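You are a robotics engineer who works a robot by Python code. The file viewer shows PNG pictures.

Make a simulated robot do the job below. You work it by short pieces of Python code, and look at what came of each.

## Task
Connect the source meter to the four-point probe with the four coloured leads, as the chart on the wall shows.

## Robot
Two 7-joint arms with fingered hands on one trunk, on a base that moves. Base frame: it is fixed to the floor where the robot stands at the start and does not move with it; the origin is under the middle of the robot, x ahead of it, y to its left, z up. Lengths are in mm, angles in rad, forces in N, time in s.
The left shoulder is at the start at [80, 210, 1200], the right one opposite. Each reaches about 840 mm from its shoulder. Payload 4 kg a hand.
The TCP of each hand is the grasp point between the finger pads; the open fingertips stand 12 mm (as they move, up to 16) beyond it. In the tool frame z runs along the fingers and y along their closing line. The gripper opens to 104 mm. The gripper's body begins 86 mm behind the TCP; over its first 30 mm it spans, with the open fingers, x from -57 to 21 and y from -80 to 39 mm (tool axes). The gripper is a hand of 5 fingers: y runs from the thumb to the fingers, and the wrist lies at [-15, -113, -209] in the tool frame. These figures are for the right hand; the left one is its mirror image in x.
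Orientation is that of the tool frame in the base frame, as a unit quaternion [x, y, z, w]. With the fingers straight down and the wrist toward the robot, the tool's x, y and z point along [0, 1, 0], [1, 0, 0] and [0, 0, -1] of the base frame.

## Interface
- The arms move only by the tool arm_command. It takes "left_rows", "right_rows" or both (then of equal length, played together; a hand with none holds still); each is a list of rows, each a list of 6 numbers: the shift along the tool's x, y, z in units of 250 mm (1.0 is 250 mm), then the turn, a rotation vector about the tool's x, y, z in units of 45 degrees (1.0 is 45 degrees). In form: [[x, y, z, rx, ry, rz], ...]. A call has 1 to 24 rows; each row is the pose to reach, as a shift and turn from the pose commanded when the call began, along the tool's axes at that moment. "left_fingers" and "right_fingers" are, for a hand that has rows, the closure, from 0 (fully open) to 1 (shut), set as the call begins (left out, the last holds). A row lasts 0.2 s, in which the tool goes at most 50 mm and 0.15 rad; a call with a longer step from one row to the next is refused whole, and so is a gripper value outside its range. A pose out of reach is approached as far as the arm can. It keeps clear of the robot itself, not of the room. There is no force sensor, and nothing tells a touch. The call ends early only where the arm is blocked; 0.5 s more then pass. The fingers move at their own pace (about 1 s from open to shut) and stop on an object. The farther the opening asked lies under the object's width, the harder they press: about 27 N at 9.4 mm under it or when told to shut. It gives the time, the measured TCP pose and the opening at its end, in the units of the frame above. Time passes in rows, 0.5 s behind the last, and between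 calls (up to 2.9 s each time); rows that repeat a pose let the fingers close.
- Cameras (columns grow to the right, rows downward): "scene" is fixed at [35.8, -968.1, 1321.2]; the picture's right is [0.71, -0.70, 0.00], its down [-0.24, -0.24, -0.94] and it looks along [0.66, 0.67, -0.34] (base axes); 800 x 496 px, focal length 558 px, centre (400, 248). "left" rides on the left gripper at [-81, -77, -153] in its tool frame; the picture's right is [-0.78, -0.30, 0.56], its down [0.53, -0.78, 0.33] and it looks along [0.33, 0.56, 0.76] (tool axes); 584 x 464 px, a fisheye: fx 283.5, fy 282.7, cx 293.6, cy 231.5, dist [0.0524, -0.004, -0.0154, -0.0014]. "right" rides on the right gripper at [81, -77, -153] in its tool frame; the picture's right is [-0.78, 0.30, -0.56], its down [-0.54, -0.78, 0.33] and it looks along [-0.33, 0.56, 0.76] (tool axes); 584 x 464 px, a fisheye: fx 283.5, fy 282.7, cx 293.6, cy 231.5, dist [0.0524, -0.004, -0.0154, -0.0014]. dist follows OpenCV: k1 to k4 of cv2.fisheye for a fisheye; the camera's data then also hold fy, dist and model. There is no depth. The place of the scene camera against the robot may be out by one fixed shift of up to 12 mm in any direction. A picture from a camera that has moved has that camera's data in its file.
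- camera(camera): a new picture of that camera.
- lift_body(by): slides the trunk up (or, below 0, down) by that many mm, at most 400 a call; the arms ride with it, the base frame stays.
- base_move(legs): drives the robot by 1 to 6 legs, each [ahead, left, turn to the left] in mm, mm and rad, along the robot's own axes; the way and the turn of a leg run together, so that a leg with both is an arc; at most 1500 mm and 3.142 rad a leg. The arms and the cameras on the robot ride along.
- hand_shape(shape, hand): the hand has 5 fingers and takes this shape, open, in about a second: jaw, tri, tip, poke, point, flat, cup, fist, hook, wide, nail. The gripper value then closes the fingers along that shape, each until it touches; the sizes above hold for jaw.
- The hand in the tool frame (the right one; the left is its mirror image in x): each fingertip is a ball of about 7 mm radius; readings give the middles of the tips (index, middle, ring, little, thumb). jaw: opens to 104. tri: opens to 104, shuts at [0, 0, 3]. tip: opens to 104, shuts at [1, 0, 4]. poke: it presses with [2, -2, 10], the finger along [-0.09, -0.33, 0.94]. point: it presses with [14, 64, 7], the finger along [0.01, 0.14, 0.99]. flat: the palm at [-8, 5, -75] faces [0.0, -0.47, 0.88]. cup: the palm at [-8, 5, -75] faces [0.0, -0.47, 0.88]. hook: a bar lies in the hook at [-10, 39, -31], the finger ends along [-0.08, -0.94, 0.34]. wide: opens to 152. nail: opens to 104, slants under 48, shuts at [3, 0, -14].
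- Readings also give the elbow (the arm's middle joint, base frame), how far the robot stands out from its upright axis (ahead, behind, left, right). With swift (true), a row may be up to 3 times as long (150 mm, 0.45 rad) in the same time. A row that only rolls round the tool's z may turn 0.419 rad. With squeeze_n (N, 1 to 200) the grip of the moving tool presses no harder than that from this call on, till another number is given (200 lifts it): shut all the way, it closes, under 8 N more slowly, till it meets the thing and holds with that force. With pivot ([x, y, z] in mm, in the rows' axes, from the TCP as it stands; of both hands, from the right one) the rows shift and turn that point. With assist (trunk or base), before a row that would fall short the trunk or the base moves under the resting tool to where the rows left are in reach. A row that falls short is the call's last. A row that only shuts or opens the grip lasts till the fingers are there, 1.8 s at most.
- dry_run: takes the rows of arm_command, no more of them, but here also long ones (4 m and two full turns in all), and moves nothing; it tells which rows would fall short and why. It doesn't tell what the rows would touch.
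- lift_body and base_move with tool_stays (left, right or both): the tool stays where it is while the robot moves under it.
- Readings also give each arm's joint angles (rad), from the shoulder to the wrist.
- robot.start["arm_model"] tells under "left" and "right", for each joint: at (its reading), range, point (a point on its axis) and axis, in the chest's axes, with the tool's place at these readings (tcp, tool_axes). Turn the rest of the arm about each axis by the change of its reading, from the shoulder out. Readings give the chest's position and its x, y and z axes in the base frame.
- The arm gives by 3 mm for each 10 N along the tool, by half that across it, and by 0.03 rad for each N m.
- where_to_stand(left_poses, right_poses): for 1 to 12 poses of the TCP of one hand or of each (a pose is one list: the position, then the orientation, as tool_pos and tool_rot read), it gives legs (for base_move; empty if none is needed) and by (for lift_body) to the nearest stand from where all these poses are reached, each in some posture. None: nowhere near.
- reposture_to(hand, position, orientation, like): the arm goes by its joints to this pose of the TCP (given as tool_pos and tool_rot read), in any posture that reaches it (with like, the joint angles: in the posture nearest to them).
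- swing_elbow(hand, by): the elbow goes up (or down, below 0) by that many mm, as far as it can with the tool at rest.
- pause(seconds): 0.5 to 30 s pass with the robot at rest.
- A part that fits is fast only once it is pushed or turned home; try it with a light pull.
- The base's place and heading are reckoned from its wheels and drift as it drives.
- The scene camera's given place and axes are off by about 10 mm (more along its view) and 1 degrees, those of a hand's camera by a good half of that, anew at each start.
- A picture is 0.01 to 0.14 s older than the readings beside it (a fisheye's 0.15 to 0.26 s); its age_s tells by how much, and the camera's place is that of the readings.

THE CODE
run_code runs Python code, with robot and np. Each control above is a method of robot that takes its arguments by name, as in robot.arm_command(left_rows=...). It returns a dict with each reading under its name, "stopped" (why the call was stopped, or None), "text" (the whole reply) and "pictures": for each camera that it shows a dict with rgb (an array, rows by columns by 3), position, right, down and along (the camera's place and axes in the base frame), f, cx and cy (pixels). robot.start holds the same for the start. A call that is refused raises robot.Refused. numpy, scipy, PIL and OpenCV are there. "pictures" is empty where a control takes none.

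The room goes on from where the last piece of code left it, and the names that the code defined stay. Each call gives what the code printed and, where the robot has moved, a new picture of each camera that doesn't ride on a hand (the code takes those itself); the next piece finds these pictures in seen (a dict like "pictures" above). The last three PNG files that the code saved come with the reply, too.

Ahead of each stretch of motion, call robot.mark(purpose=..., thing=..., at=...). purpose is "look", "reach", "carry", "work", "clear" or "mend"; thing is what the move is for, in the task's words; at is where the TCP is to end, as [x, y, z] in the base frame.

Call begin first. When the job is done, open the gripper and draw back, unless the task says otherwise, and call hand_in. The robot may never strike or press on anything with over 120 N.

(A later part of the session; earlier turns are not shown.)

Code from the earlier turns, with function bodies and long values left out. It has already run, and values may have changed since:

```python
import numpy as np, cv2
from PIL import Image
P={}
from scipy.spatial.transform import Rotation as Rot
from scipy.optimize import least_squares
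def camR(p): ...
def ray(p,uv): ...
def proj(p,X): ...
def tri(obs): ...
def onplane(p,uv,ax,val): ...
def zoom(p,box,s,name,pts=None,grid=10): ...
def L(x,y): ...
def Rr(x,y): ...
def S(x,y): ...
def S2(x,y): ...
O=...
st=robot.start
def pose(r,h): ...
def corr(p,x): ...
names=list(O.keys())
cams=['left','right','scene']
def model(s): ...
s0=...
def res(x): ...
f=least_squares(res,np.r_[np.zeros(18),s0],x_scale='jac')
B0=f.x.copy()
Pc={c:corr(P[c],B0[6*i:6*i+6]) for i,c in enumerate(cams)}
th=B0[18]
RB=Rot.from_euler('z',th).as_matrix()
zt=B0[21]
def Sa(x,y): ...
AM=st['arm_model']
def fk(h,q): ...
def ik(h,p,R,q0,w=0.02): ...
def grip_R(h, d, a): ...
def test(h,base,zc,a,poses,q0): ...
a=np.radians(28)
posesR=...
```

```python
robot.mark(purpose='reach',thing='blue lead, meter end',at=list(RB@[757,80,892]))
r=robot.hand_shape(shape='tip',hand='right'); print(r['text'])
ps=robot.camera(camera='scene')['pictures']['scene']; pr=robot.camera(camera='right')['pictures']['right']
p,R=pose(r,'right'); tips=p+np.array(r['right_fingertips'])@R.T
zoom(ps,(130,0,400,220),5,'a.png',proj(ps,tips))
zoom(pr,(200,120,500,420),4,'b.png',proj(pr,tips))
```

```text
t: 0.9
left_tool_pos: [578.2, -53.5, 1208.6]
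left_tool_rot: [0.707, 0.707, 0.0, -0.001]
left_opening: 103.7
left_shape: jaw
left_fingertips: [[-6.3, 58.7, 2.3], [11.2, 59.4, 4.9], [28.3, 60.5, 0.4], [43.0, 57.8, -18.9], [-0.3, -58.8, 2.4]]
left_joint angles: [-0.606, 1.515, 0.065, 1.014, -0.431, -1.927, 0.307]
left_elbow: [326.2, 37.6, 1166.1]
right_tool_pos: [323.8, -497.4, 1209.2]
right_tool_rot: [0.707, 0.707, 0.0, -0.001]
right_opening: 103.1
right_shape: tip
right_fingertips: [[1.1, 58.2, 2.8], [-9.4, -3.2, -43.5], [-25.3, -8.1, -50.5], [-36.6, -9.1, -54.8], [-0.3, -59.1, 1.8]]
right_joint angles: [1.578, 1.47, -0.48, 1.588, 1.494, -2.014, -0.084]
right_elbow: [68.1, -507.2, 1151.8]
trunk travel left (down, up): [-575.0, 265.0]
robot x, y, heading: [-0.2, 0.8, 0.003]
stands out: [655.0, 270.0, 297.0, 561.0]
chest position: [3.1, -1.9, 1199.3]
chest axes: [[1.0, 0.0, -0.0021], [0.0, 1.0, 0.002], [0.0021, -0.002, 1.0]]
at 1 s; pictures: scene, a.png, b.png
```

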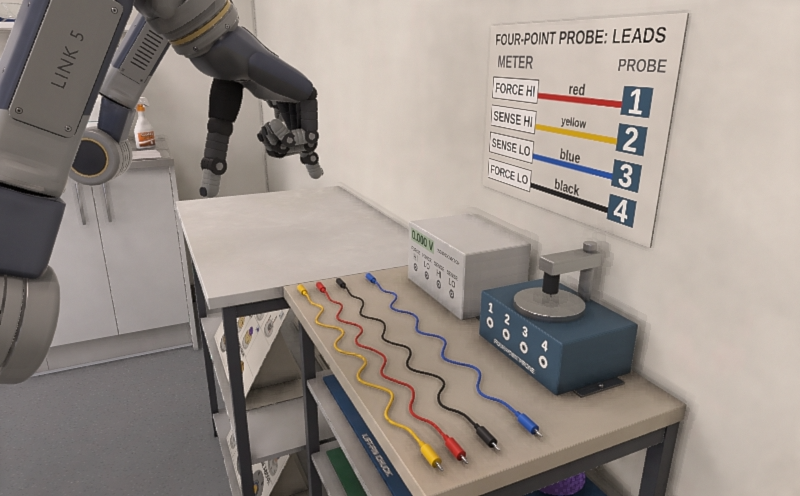

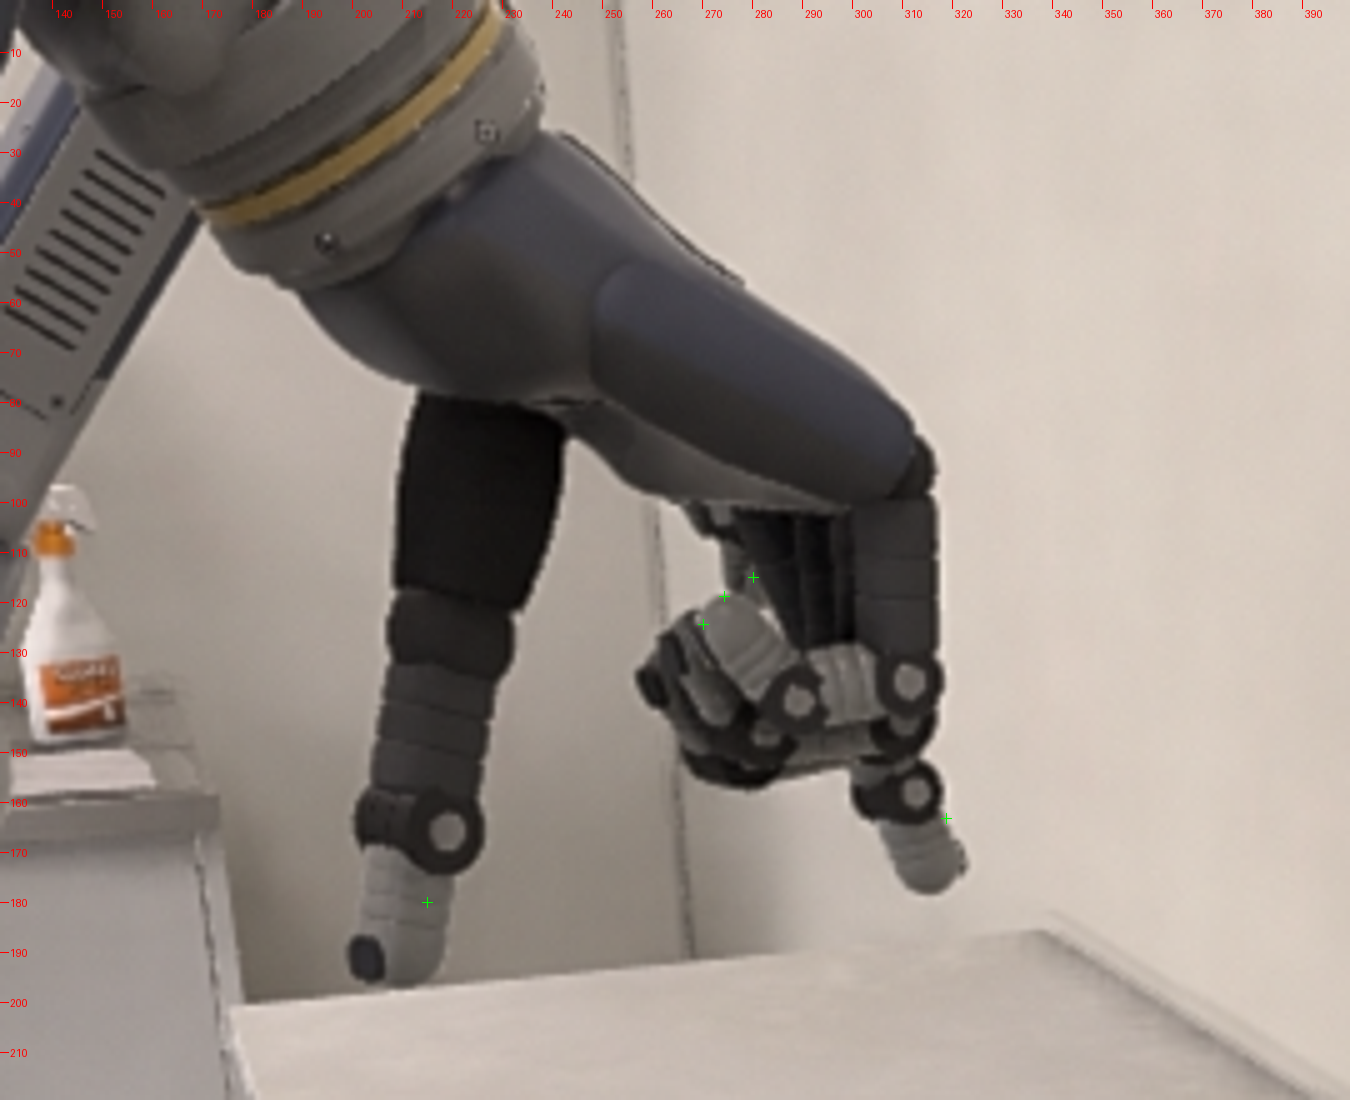

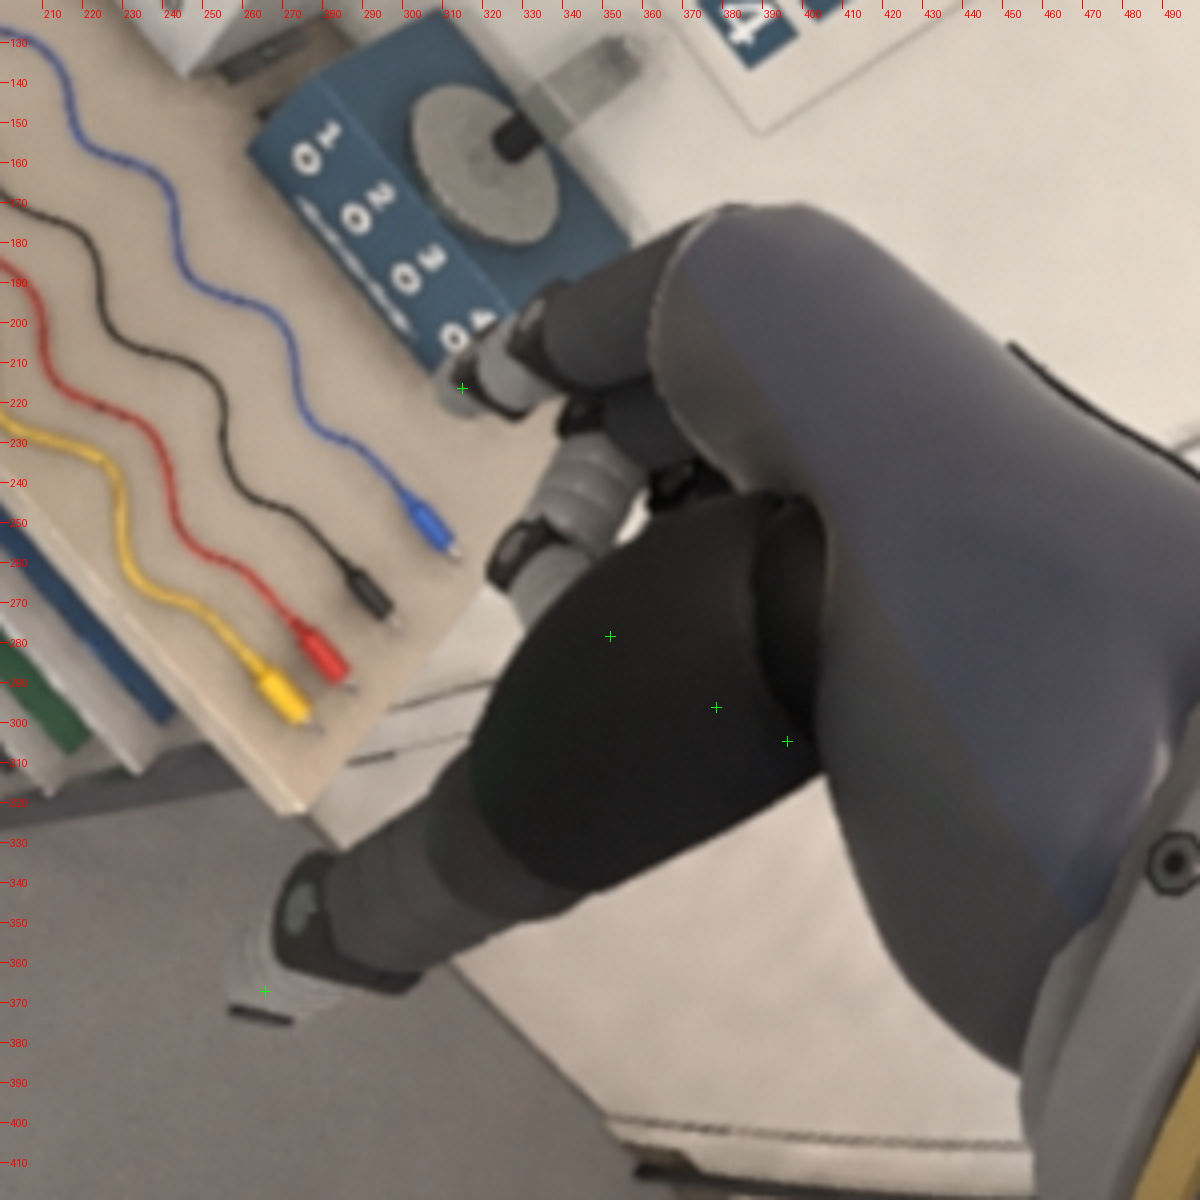

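```python
X,e=tri([(Pc['left'],np.array([418,391.])),(Pc['right'],np.array([33,122.])),(Pc['scene'],np.array([208,300.]))]); print(X@RB,e)
X,e=tri([(Pc['left'],np.array([497,395.])),(Pc['right'],np.array([58,291.]))]); print('base corner',X,X@RB,e)
X,e=tri([(Pc['left'],np.array([547,423.])),(Pc['right'],np.array([68,345.]))]); print('base corner2',X,X@RB,e)
test('right',(85,170,.338),1290,np.radians(28),posesR,[0.3,1.3,-.48,1.4,.3,-1.6,0])
zoom(P['right'],(0,200,120,420),5,'a.png'); zoom(P['left'],(400,340,584,464),6,'b.png')
```

```text
[446.29 127.85 875.74] [array([ 2.52, -2.21]), array([-3.32, -1.76]), array([1.47, 1.27])]
base corner [ 263.97 -129.75  230.68] [292.07 -34.86 230.68] [array([ 0.54, -1.47]), array([-1.38,  0.27])]
base corner2 [ 119.66 -260.66  355.39] [ 199.33 -206.22  355.39] [array([ 3.36, -7.01]), array([-6.94,  0.98])]
(757, 80, 890) q [ 0.54  0.49 -0.2   1.19  0.56 -1.02  0.04] err 0.00 elbow [ 347.  -29. 1017.]
(780, 0, 930) q [ 0.41  0.44 -0.1   1.39 -0.17 -1.07  1.02] err 0.00 elbow [ 336.  -10. 1011.]
(815, -116, 918) q [ 0.39  0.71 -0.1   0.95 -0.63 -1.27  1.84] err 0.00 elbow [ 406.  -12. 1050.]
(614, 80, 890) q [ 0.48  0.01 -0.03  1.75  0.5  -1.15 -0.01] err 0.00 elbow [212.   1. 990.]
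(720, 50, 930) q [ 0.23  0.26 -0.06  1.62 -0.29 -1.15  1.14] err 0.00 elbow [286.   5. 996.]
(815, 28, 918) q [ 0.09  0.79 -0.1   0.82 -0.7  -1.43  2.1 ] err 0.00 elbow [ 420.   46. 1065.]
at 1 s; pictures: a.png, b.png
```

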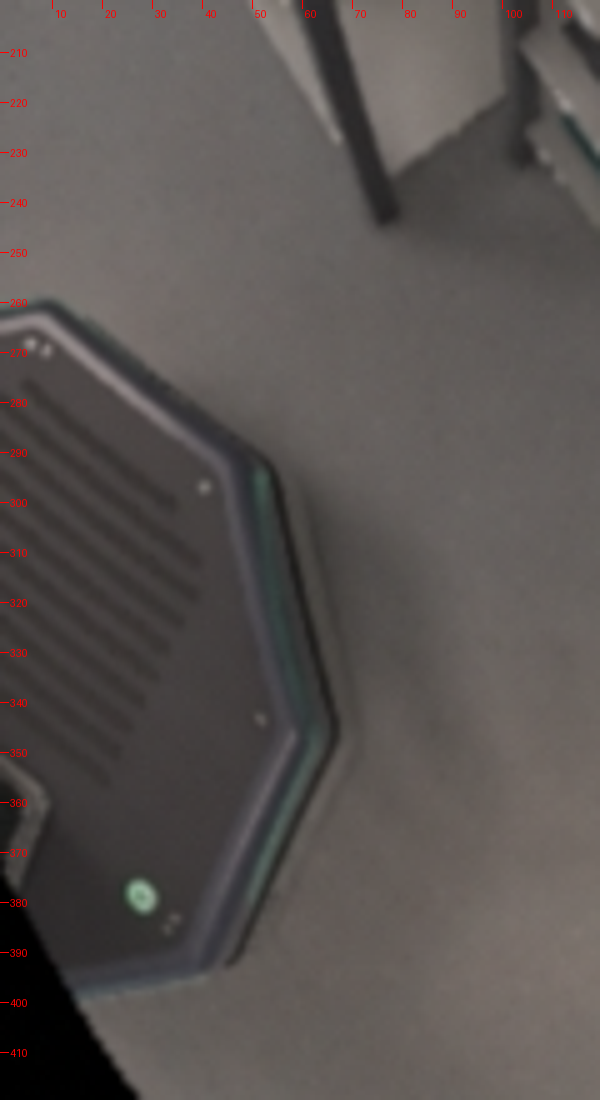

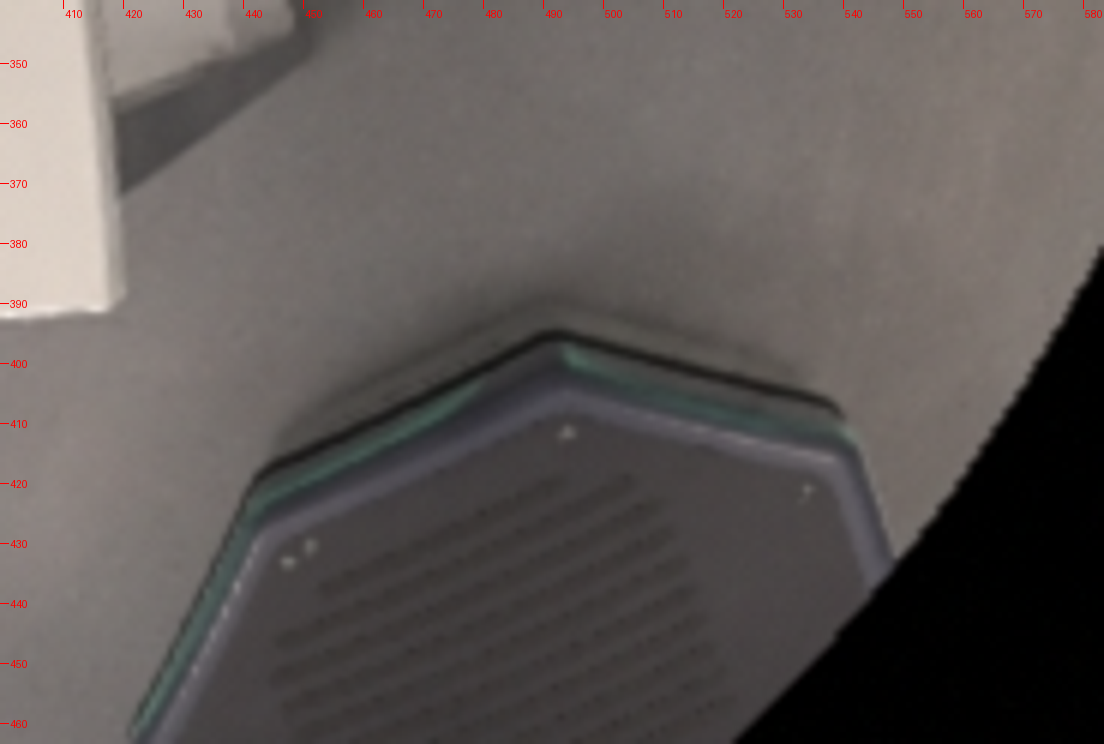

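```python
LOG=[]   # (name, camera, picture, readings)
def snap(name,cs=('right',)):
    out={}
    for c in cs:
        r=robot.camera(camera=c); out[c]=r['pictures'][c]; LOG.append((name,c,out[c],r))
    return out
robot.mark(purpose='reach',thing='blue lead, meter end',at=list(RB@[757,80,892]))
r=robot.base_move(legs=[[137,132,0]]); print(r['stopped'],r['robot x, y, heading'])
r=robot.lift_body(by=90); print(r['text']); last=r
V1=snap('stand1',('left','right','scene'))
Image.fromarray(V1['left']['rgb']).save('a.png');Image.fromarray(V1['right']['rgb']).save('b.png')
print(LOG[-1][3].keys())
```

```text
None [138.9, 130.0, -0.003]
t: 4.7
left_tool_pos: [718.5, 72.5, 1298.7]
left_tool_rot: [0.708, 0.706, 0.0, -0.001]
left_opening: 103.7
left_shape: jaw
left_fingertips: [[-6.3, 58.7, 2.3], [11.2, 59.4, 4.9], [28.3, 60.5, 0.4], [43.0, 57.8, -18.9], [-0.3, -58.8, 2.4]]
left_joint angles: [-0.607, 1.513, 0.065, 1.016, -0.431, -1.927, 0.307]
left_elbow: [463.8, 166.3, 1252.0]
right_tool_pos: [461.5, -369.2, 1298.1]
right_tool_rot: [0.709, 0.705, 0.0, -0.002]
right_opening: 103.9
right_shape: tip
right_fingertips: [[0.1, 58.2, 2.6], [-9.6, -2.8, -47.4], [-24.9, -7.4, -55.0], [-35.7, -8.3, -62.1], [-1.3, -59.8, 2.4]]
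right_joint angles: [1.578, 1.47, -0.48, 1.588, 1.494, -2.012, -0.084]
right_elbow: [207.3, -374.0, 1240.5]
trunk travel left (down, up): [-665.0, 175.0]
robot x, y, heading: [138.8, 129.9, -0.003]
stands out: [655.0, 270.0, 297.0, 561.0]
chest position: [141.7, 127.6, 1290.0]
chest axes: [[1.0, -0.0031, -0.0023], [0.0031, 1.0, 0.0021], [0.0023, -0.0021, 1.0]]
dict_keys(['stopped', 'text', 'taken', 'pictures'])
at 5 s; pictures: scene, a.png, b.png
```

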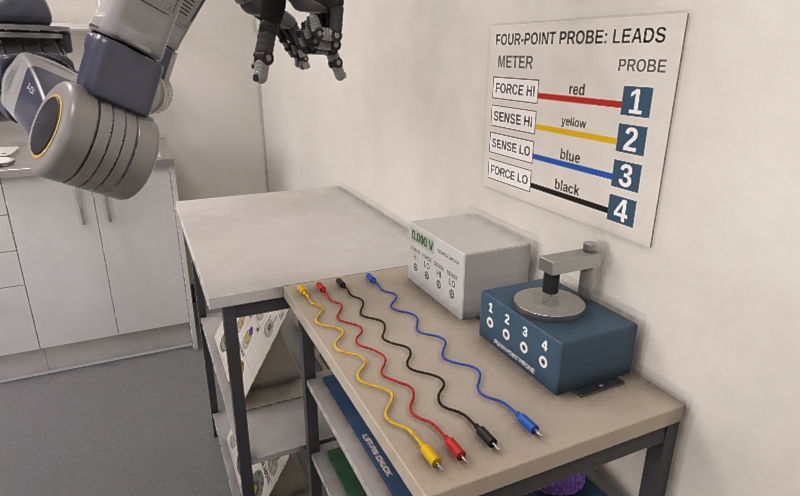

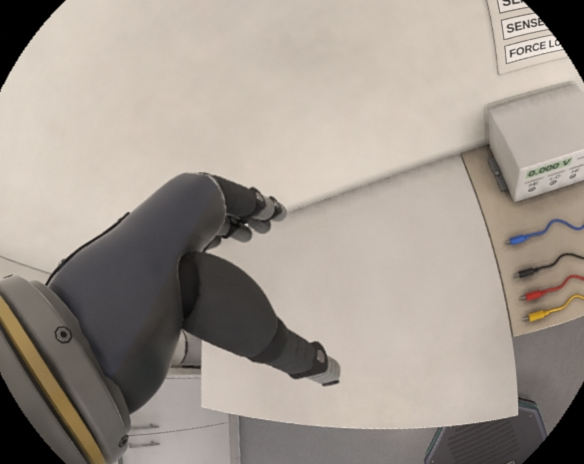

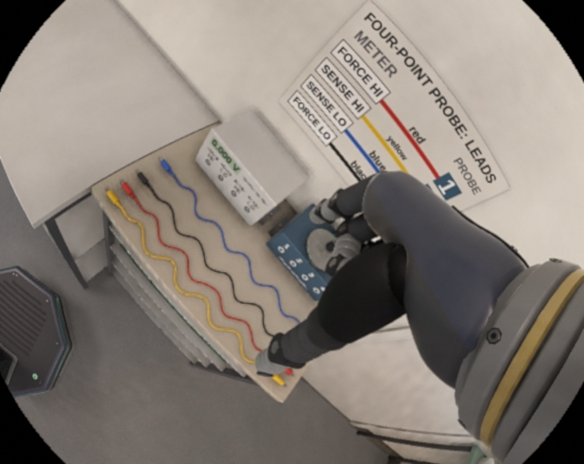

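```python
from scipy.spatial.transform import Slerp
from scipy.interpolate import CubicSpline, PchipInterpolator
A=np.radians(28)
def W(u,v,z): return RB@np.array([u,v,z],float)
def G(h,ang,a=None):
    # ang: heading of the pin in the bench frame (0 = into the panel, +90 deg = to the left)
    return RB@grip_R(h,(np.cos(ang),np.sin(ang),0),A if a is None else a)
def rows_from(p0,R0,poses):
    return [list(np.r_[R0.T@(p-p0)/250,Rot.from_matrix(R0.T@R).as_rotvec()/(np.pi/4)]) for p,R in poses]
def path(p0,R0,way,vmax=42,wmax=0.13,nmin=2):
    ps=np.array([p0]+[w[0] for w in way]); Rs=Rot.from_matrix([R0]+[w[1] for w in way])
    seg=[max(np.linalg.norm(ps[i+1]-ps[i])/vmax,(Rs[i].inv()*Rs[i+1]).magnitude()/wmax,1e-3) for i in range(len(way))]
    s=np.r_[0,np.cumsum(seg)]
    rv=np.array([(Rs[0].inv()*R).as_rotvec() for R in Rs])
    fp=PchipInterpolator(s,ps); fr=PchipInterpolator(s,rv)
    for n in range(max(nmin,int(np.ceil(s[-1]))),60):
        t=np.arange(1,n+1)/n; e=0.55*t+0.45*(0.5-0.5*np.cos(np.pi*t)); ss=e*s[-1]
        out=[(fp(x),R0@Rot.from_rotvec(fr(x)).as_matrix()) for x in ss]
        pp=[(p0,R0)]+out
        if all(np.linalg.norm(pp[i+1][0]-pp[i][0])<=min(49,vmax*1.15) and Rot.from_matrix(pp[i][1].T@pp[i+1][1]).magnitude()<0.148 for i in range(n)): return out
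def brief(r,h):
    p,R=pose(r,h); print('t',r['t'],'stopped',r['stopped'],'| tcp(bench)',p@RB,'open',r[h+'_opening'],'q',r[h+'_joint angles'],'elbow',np.array(r[h+'_elbow'])@RB,'chest z',r['chest position'][2]); print('  tips',r[h+'_fingertips'][0],r[h+'_fingertips'][4])
def go(h,way,fingers=None,dry=False,hold=0,**kw):
    global last
    ex={k:kw.pop(k) for k in list(kw) if k in('squeeze_n',)}
    p0,R0=pose(last,h); ps=path(p0,R0,way,**kw); ps+= [ps[-1]]*hold; rows=rows_from(p0,R0,ps)
    if dry: print(len(rows),robot.dry_run(**{h+'_rows':rows})['text']); return
    args={h+'_rows':rows,**ex}
    if fingers is not None: args[h+'_fingers']=fingers
    last=robot.arm_command(**args); brief(last,h)
    p,R=pose(last,h); print('  rows',len(rows),'err',(p-way[-1][0])@RB,np.degrees(Rot.from_matrix(R@way[-1][1].T).as_rotvec()@RB))
    return last
hov=(W(745,60,1010),G('right',np.pi/2))
go('right',[hov],dry=True)
p0,R0=pose(last,'right')
print(robot.dry_run(right_rows=rows_from(p0,R0,[hov,(W(757,80,893),G('right',np.pi/2)),(W(770,-10,940),G('right',np.pi/4)),(W(815,-116,918),G('right',0)),(W(815,28,918),G('right',0))]))['text'])
```

```text
12 every row is in reach
right fingertips at the last pose, as now bent (base frame): [[776.0, -206.0, 1009.0], [708.0, -216.0, 1048.0], [698.0, -231.0, 1048.0], [693.0, -243.0, 1049.0], [664.0, -168.0, 1009.0]]
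every row is in reach
right fingertips at the last pose, as now bent (base frame): [[758.0, -297.0, 917.0], [749.0, -229.0, 956.0], [733.0, -219.0, 956.0], [721.0, -214.0, 957.0], [797.0, -185.0, 917.0]]
at 5 s; pictures: scene
```

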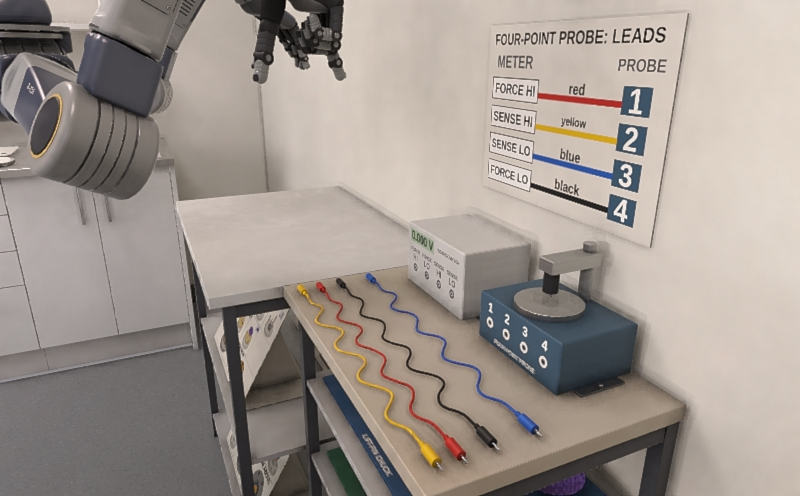

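```python
go('right',[hov],fingers=0.68)
V2=snap('hov_b',('left','right','scene'))
zoom(V2['right'],(0,0,584,464),2,'a.png',grid=20); zoom(V2['left'],(300,0,584,464),3,'b.png',grid=20)
```

```text
t 8.3 stopped None | tcp(bench) [ 741.69   61.47 1010.4 ] open 32.6 q [1.117, 0.817, -1.052, 1.524, 0.873, -1.124, 0.538] elbow [ 370.57 -166.42 1077.2 ] chest z 1290.0
  tips [-0.6, 22.5, 4.1] [-0.2, -23.5, 2.7]
  rows 12 err [-3.31  1.47  0.4 ] [ 0.07 -0.1   0.3 ]
at 8 s; pictures: scene, a.png, b.png
```

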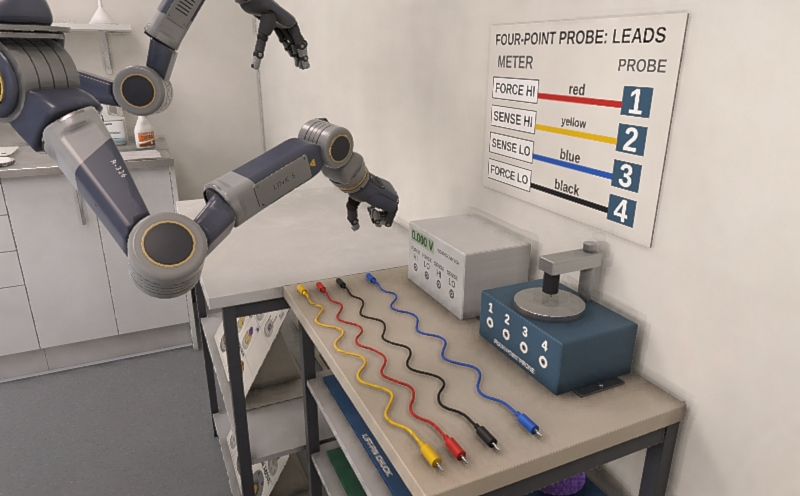

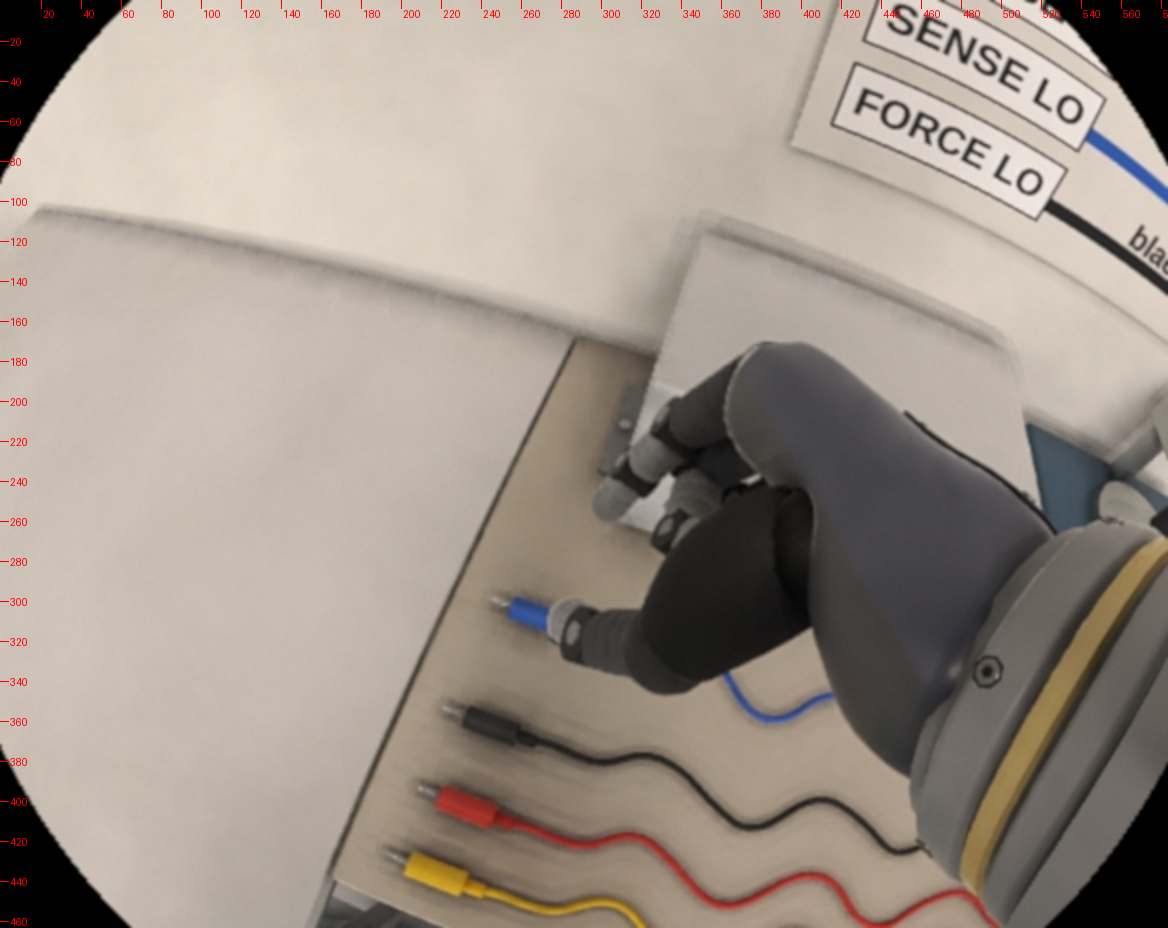

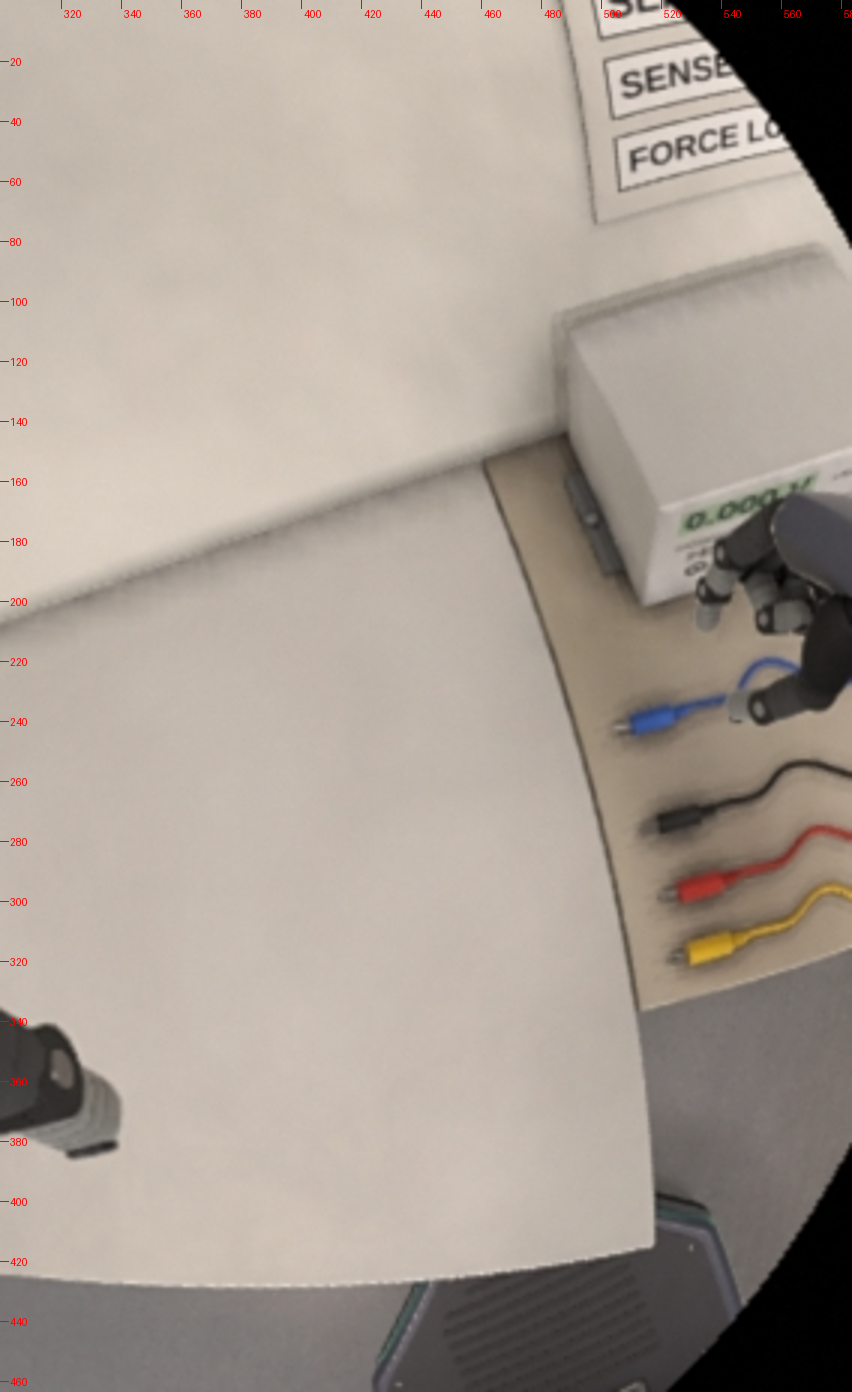

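```python
zoom(V2['right'],(180,230,330,450),7,'a.png'); zoom(V1['right'],(90,130,330,300),6,'b.png'); zoom(V1['left'],(490,150,584,345),8,'c.png')
for nm,c,p,r in LOG:
    if c=='right': print(nm,p['position'],p['age_s'])
p,R=pose(last,'right'); print(R.T@(V2['right']['position']-p), R.T@camR(V2['right']))
p,R=pose(st,'right'); print(R.T@(P['right']['position']-p), R.T@camR(P['right']))
```

```text
stand1 [ 383.5 -288.5 1451.1] 0.181
hov_b [ 647.4 -162.1 1183.3] 0.166
[  82.06  -76.87 -152.34] [[-0.78 -0.53 -0.34]
 [ 0.29 -0.78  0.56]
 [-0.56  0.33  0.76]]
[  81.51  -78.41 -151.57] [[-0.78 -0.54 -0.33]
 [ 0.3  -0.78  0.56]
 [-0.56  0.33  0.76]]
at 8 s; pictures: a.png, b.png, c.png
```

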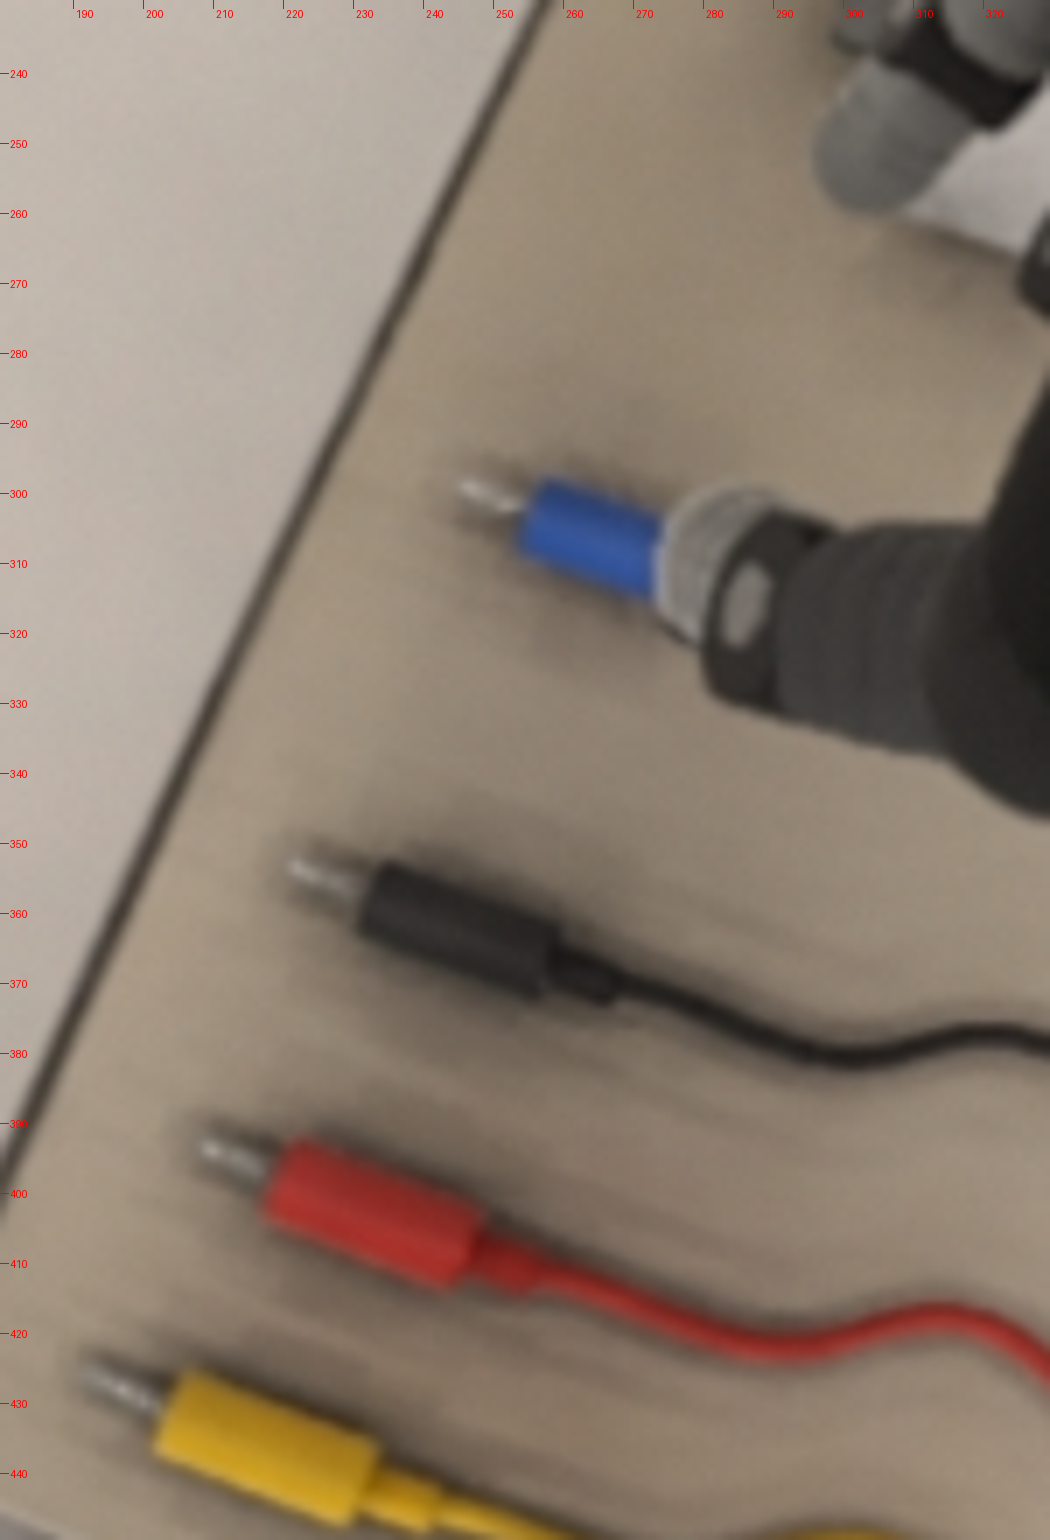

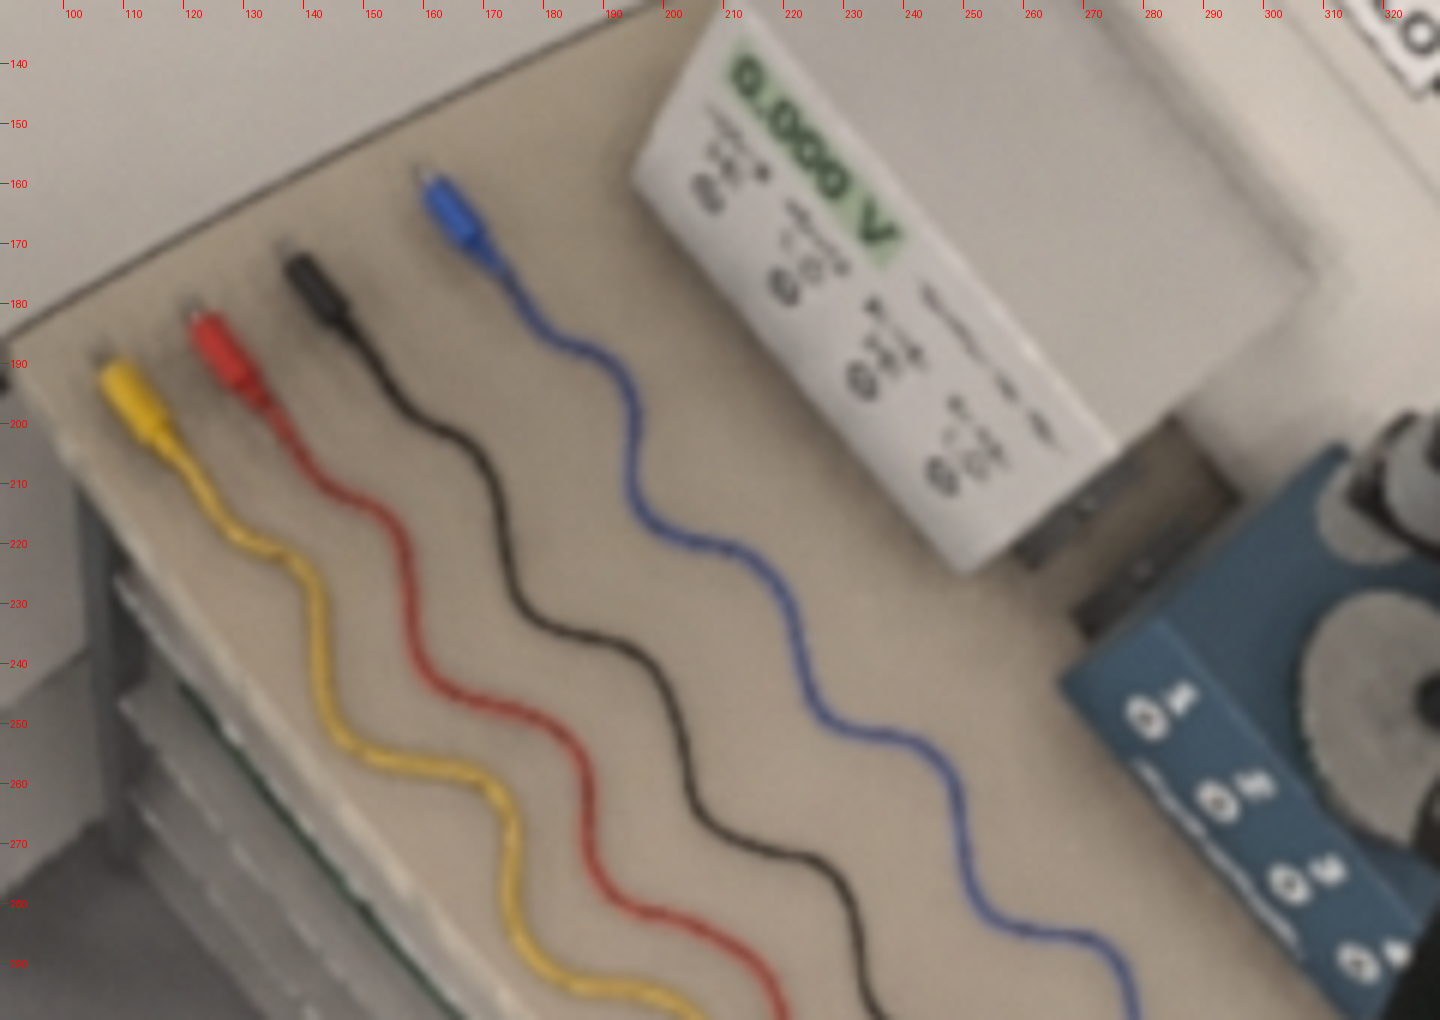

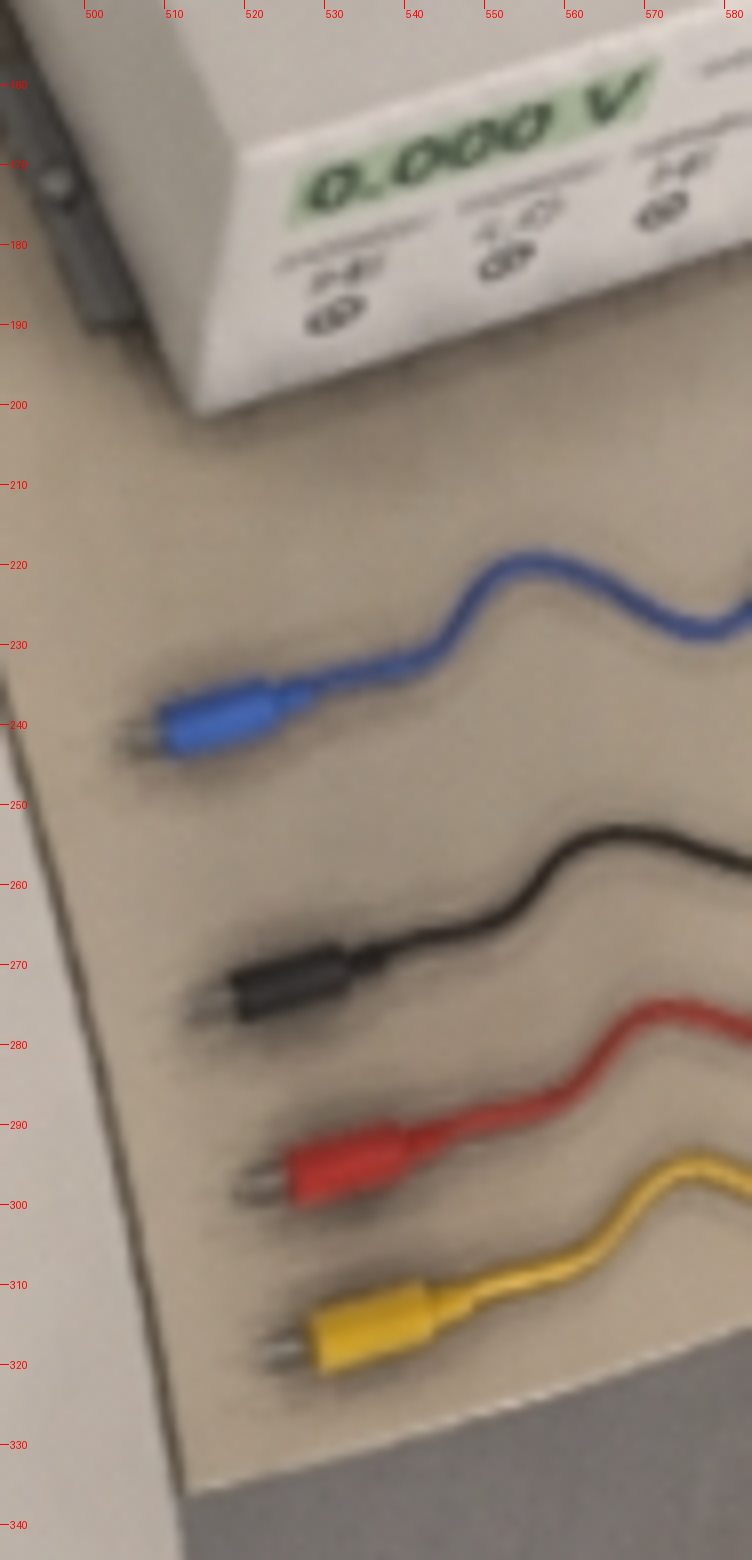

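```python
def Z_(box,s): return lambda x,y: np.array([box[0]+x/s-.5,box[1]+y/s-.5])
VIEWS=[]  # dict(cam,pic,stand,obs{name:(uv,sigma)},tips[(tool point or base point,uv)])
def addview(cam,pic,stand,obs,own=None,ext=None,sig=None):
    o={k:(np.array(v,float),(sig or (0.3 if k[0] in 'FSP' else 0.6))) for k,v in obs.items()}
    VIEWS.append(dict(cam=cam,pic=pic,stand=stand,obs=o,own=own or [],ext=ext or []))
for c in cams: addview(c,P[c],0,{k:O[k][c] for k in O if c in O[k]})
z=Z_((90,130),6)
addview('right',V1['right'],1,dict(FH=z(708,194),FL=z(785,287),SH=z(862,381),SL=z(942,476),P1=z(1147,718),P2=z(1218,802),P3=z(1290,884),P4=z(1359,963),bL=z(452,210),kL=z(317,288),rL=z(220,349),yL=z(132,397),mBL=z(632,180),mBR=z(963,575),mTR=z(1120,452),pBL=z(1058,682),pTL=z(1160,620)))
z=Z_((490,150),8)
addview('left',V1['left'],1,dict(FH=z(335,314),FL=z(507,262),SH=z(662,211),bL=z(220,718),kL=z(291,982),rL=z(349,1165),yL=z(372,1327),mBL=z(196,418),mTL=z(243,153),tFL=z(186,1494)))
z=Z_((180,230),7)
addview('right',V2['right'],1,dict(kL=z(460,930),rL=z(373,1214),yL=z(267,1449),bLf=z(533,514),kLf=z(371,896),rLf=z(280,1177),yLf=z(173,1409)),own=[([-0.6,22.5,4.1],z(872,153),1.2),([-0.2,-23.5,2.7],z(728,556),2.5)],sig=0.4)
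MOUNT={h:(np.array([81*s,-77,-153.]),None) for h,s in (('right',1),('left',-1))}
p,R=pose(last,'right'); RMr=R.T@camR(V2['right'])
p,R=pose(last,'left'); RMl=R.T@camR(V2['left'])
RM={'right':RMr,'left':RMl}
def model2(s):
    X=model(s); U=np.array([np.cos(s[0]),np.sin(s[0]),0]);V=np.array([-np.sin(s[0]),np.cos(s[0]),0])
    for c in 'bkry': X[c+'Lf']=X[c+'L']+14*V; X[c+'Rf']=X[c+'R']-14*V
    return X
NS=3
def drift(x,stand):  # world -> odometry frame of that stand
    if stand==0: return np.eye(3),np.zeros(3)
    d=x[18+3*(stand-1):18+3*stand]; Rz=Rot.from_euler('z',d[2]).as_matrix(); c=np.array([700,-400,0.])
    return Rz,c-Rz@c+np.array([d[0],d[1],0])
OFF=18+3*NS; NSP=len(s0)
def viewcam(x,i):
    v=VIEWS[i]; c=cams.index(v['cam']); q=corr(v['pic'],x[6*c:6*c+6])
    if v['cam']!='scene': q=corr(q,x[OFF+NSP+6*i:OFF+NSP+6*i+6])
    return q
def owncam(x,h,pic):
    q=dict(pic); q['position']=MOUNT[h][0]; q['right'],q['down'],q['along']=RM[h].T; c=cams.index(h); return corr(q,x[6*c:6*c+6])
def resBA(x,show=False):
    X=model2(x[OFF:OFF+NSP]); r=[]
    for i,c in enumerate(cams):
        sg=2 if c=='scene' else 1; r+=list(x[6*i:6*i+3]/(3.5*sg))+list(x[6*i+3:6*i+6]/(0.006*sg))
    for s in range(NS): r+=list(x[18+3*s:21+3*s]/[8,8,0.01])
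    for i,v in enumerate(VIEWS):
        e=x[OFF+NSP+6*i:OFF+NSP+6*i+6]; r+=list(e[:3]/0.5)+list(e[3:]/0.0015)
        q=viewcam(x,i); Rz,t=drift(x,v['stand'] if v['cam']!='scene' else 0)
        ks=list(v['obs'])
        if ks:
            d=proj(q,np.array([X[k] for k in ks])@Rz.T+t)-np.array([v['obs'][k][0] for k in ks])
            r+=list((d/np.array([v['obs'][k][1] for k in ks])[:,None]).ravel())
            if show: print(i,v['cam'],{k:list(d[j].round(1)) for j,k in enumerate(ks) if np.abs(d[j]).max()>0.8},'rms %.2f'%np.sqrt((d**2).mean()))
        for pt,uv,sg in v['own']:
            d=proj(owncam(x,v['cam'],v['pic']),pt)-uv; r+=list(d/sg)
            if show: print('   own',d)
        for pt,stand,uv,sg in v['ext']:
            Rz2,t2=drift(x,stand); d=proj(q,Rz@(Rz2.T@(np.array(pt)-t2))+t)-uv; r+=list(d/sg)
            if show: print('   ext',d)
    r.append((x[OFF+8]-6.5)/.2)
    for fn in EXTRA: r+=list(fn(x))
    return np.array(r)
EXTRA=[]
XB=np.r_[B0[:18],np.zeros(3*NS),B0[18:]]
def solve(show=True):
    global XB,COV
    x=np.r_[XB,np.zeros(OFF+NSP+6*len(VIEWS)-len(XB))]
    f=least_squares(resBA,x,x_scale='jac',loss='soft_l1',f_scale=2); XB=f.x; COV=np.linalg.inv(f.jac.T@f.jac); sd=np.sqrt(np.diag(COV))
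    if show:
        resBA(XB,True); print('cost',f.cost,len(f.fun)); print(XB[:18].reshape(3,6)*[1,1,1,57.3,57.3,57.3]); print('sd',sd[:18].reshape(3,6)[:,:3].ravel()); print('drift',XB[18:OFF]*np.tile([1,1,57.3],NS)); print('th',np.degrees(XB[OFF]),XB[OFF+1:OFF+11],'sd zt',sd[OFF+3])
# fingertips of the right hand as the scene camera saw them at the start
p,R=np.array([323.8,-497.4,1209.2]),Rot.from_quat([0.707,0.707,0,-.001]).as_matrix(); z=Z_((130,0),5)
VIEWS[2]['ext']+=[(p+R@[1.1,58.2,2.8],0,z(929,860),1.0),(p+R@[-0.3,-59.1,1.8],0,z(398,945),1.2)]
z=Z_((200,120),4); VIEWS[1]['own']+=[([0.6,58.2,2.7],z(466,390),1.5),([-0.8,-59.4,2.1],z(277,975),2.5)]
solve()
def pts(stand):
    X=model2(XB[OFF:OFF+NSP]); Rz,t=drift(XB,stand); return {k:Rz@v+t for k,v in X.items()}
for k,v in pts(1).items(): print(k,v@RB,end='; ')
print(pr['position'],P['right']['position'])
```

```text
0 left {'mBL': [np.float64(0.8), np.float64(0.1)], 'pTL': [np.float64(1.4), np.float64(0.4)]} rms 0.34
1 right {'mTL': [np.float64(-0.3), np.float64(-0.9)], 'pBL': [np.float64(-0.5), np.float64(1.4)], 'pTL': [np.float64(-2.3), np.float64(0.0)], 'tFL': [np.float64(-0.1), np.float64(-1.1)]} rms 0.54
   own [ 0.16 -1.92]
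   own [-1.76  0.1 ]
2 scene {'mTR': [np.float64(-1.3), np.float64(0.0)], 'mBR': [np.float64(-1.1), np.float64(0.4)], 'pTL': [np.float64(-0.5), np.float64(-1.1)]} rms 0.40
   ext [-0.7  -0.13]
   ext [1.49 0.36]
3 right {'pBL': [np.float64(-0.4), np.float64(1.1)]} rms 0.31
4 left {'tFL': [np.float64(0.8), np.float64(-0.4)]} rms 0.38
5 right {} rms 0.08
   own [-0.3   1.74]
   own [0.93 1.16]
cost 52.187290922869096 268
[[ 2.69  3.47  6.29  0.09 -0.12  0.49]
 [-1.26  5.2  -2.5   0.59 -0.44  0.01]
 [ 4.55 -6.37 -2.48  0.2   0.05 -0.14]]
sd [1.92 2.43 2.08 0.82 1.05 1.67 2.35 1.37 3.11]
drift [-0.6  -0.92 -0.18  0.    0.    0.    0.   -0.    0.  ]
th -19.42550669690576 [ 833.72  914.08  878.71   30.23   48.18 -236.98   44.08    6.48  833.69  914.48] sd zt 2.104929600833047
FH [834.02  28.24 914.08]; FL [833.82 -19.95 914.08]; SH [833.63 -68.13 914.08]; SL [ 833.43 -116.31  914.08]; P1 [ 832.91 -238.98  914.48]; P2 [ 832.73 -283.06  914.48]; P3 [ 832.55 -327.14  914.48]; P4 [ 832.37 -371.23  914.48]; bL [756.76  83.6  885.19]; kL [692.42  84.36 885.19]; rL [649.46  81.37 885.19]; yL [612.61  83.25 885.19]; bR [ 754.1  -442.79  885.19]; kR [ 692.59 -441.73  885.19]; rR [ 647.37 -444.5   885.19]; yR [ 615.78 -442.31  885.19]; mTL [ 834.15   61.91 1001.91]; mTR [ 833.29 -151.83 1001.91]; mBL [834.15  61.91 878.71]; mBR [ 833.29 -151.83  878.71]; pBL [ 833.03 -209.96  878.71]; pTL [ 833.03 -209.96  959.29]; tFL [587.57 129.31 878.71]; bLf [756.81  97.6  885.19]; bRf [ 754.05 -456.79  885.19]; kLf [692.47  98.36 885.19]; kRf [ 692.54 -455.73  885.19]; rLf [649.52  95.37 885.19]; rRf [ 647.31 -458.5   885.19]; yLf [612.67  97.25 885.19]; yRf [ 615.72 -456.31  885.19]; [ 245.7 -416.2 1361.1] [ 245.9 -416.2 1360.8]
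at 8 s; pictures: none, as the robot has not moved
```

```python
PINCH=np.array([0,-0.4,3.4])
def frame(stand):
    global RB
    Rz,t=drift(XB,stand); RB=Rz@Rot.from_euler('z',XB[OFF]).as_matrix()
frame(1); X1=pts(1)
def grasp_pose(h,c,ang,back=3.5,up=1.0):
    R=G(h,ang); d=RB@[np.cos(ang),np.sin(ang),0]
    return np.array(c)-back*d+[0,0,up]-R@PINCH,R
gp,gR=grasp_pose('right',X1['bL'],np.pi/2); print(gp@RB)
go('right',[(gp+[0,0,25],gR)],vmax=30)
V3=snap('low_b',('left','right','scene'))
q=corr(V3['right'],XB[6:12])
zoom(V3['right'],(170,220,340,464),6,'a.png',proj(q,[X1[k] for k in ('bL','bLf','kL','kLf','rL','rLf')]))
zoom(V3['left'],(480,170,584,300),8,'b.png'); zoom(V3['scene'],(330,200,440,300),10,'c.png')
```

```text
[756.81  81.56 889.19]
t 9.6 stopped None | tcp(bench) [755.95  80.36 913.8 ] open 32.6 q [1.049, 0.696, -1.1, 1.304, 0.819, -0.885, 0.428] elbow [ 361.21 -138.55 1055.2 ] chest z 1290.2
  tips [-0.6, 22.5, 4.1] [-0.2, -23.5, 2.7]
  rows 4 err [-0.86 -1.2  -0.39] [ 0.15  0.15 -0.1 ]
at 10 s; pictures: scene, a.png, b.png, c.png
```

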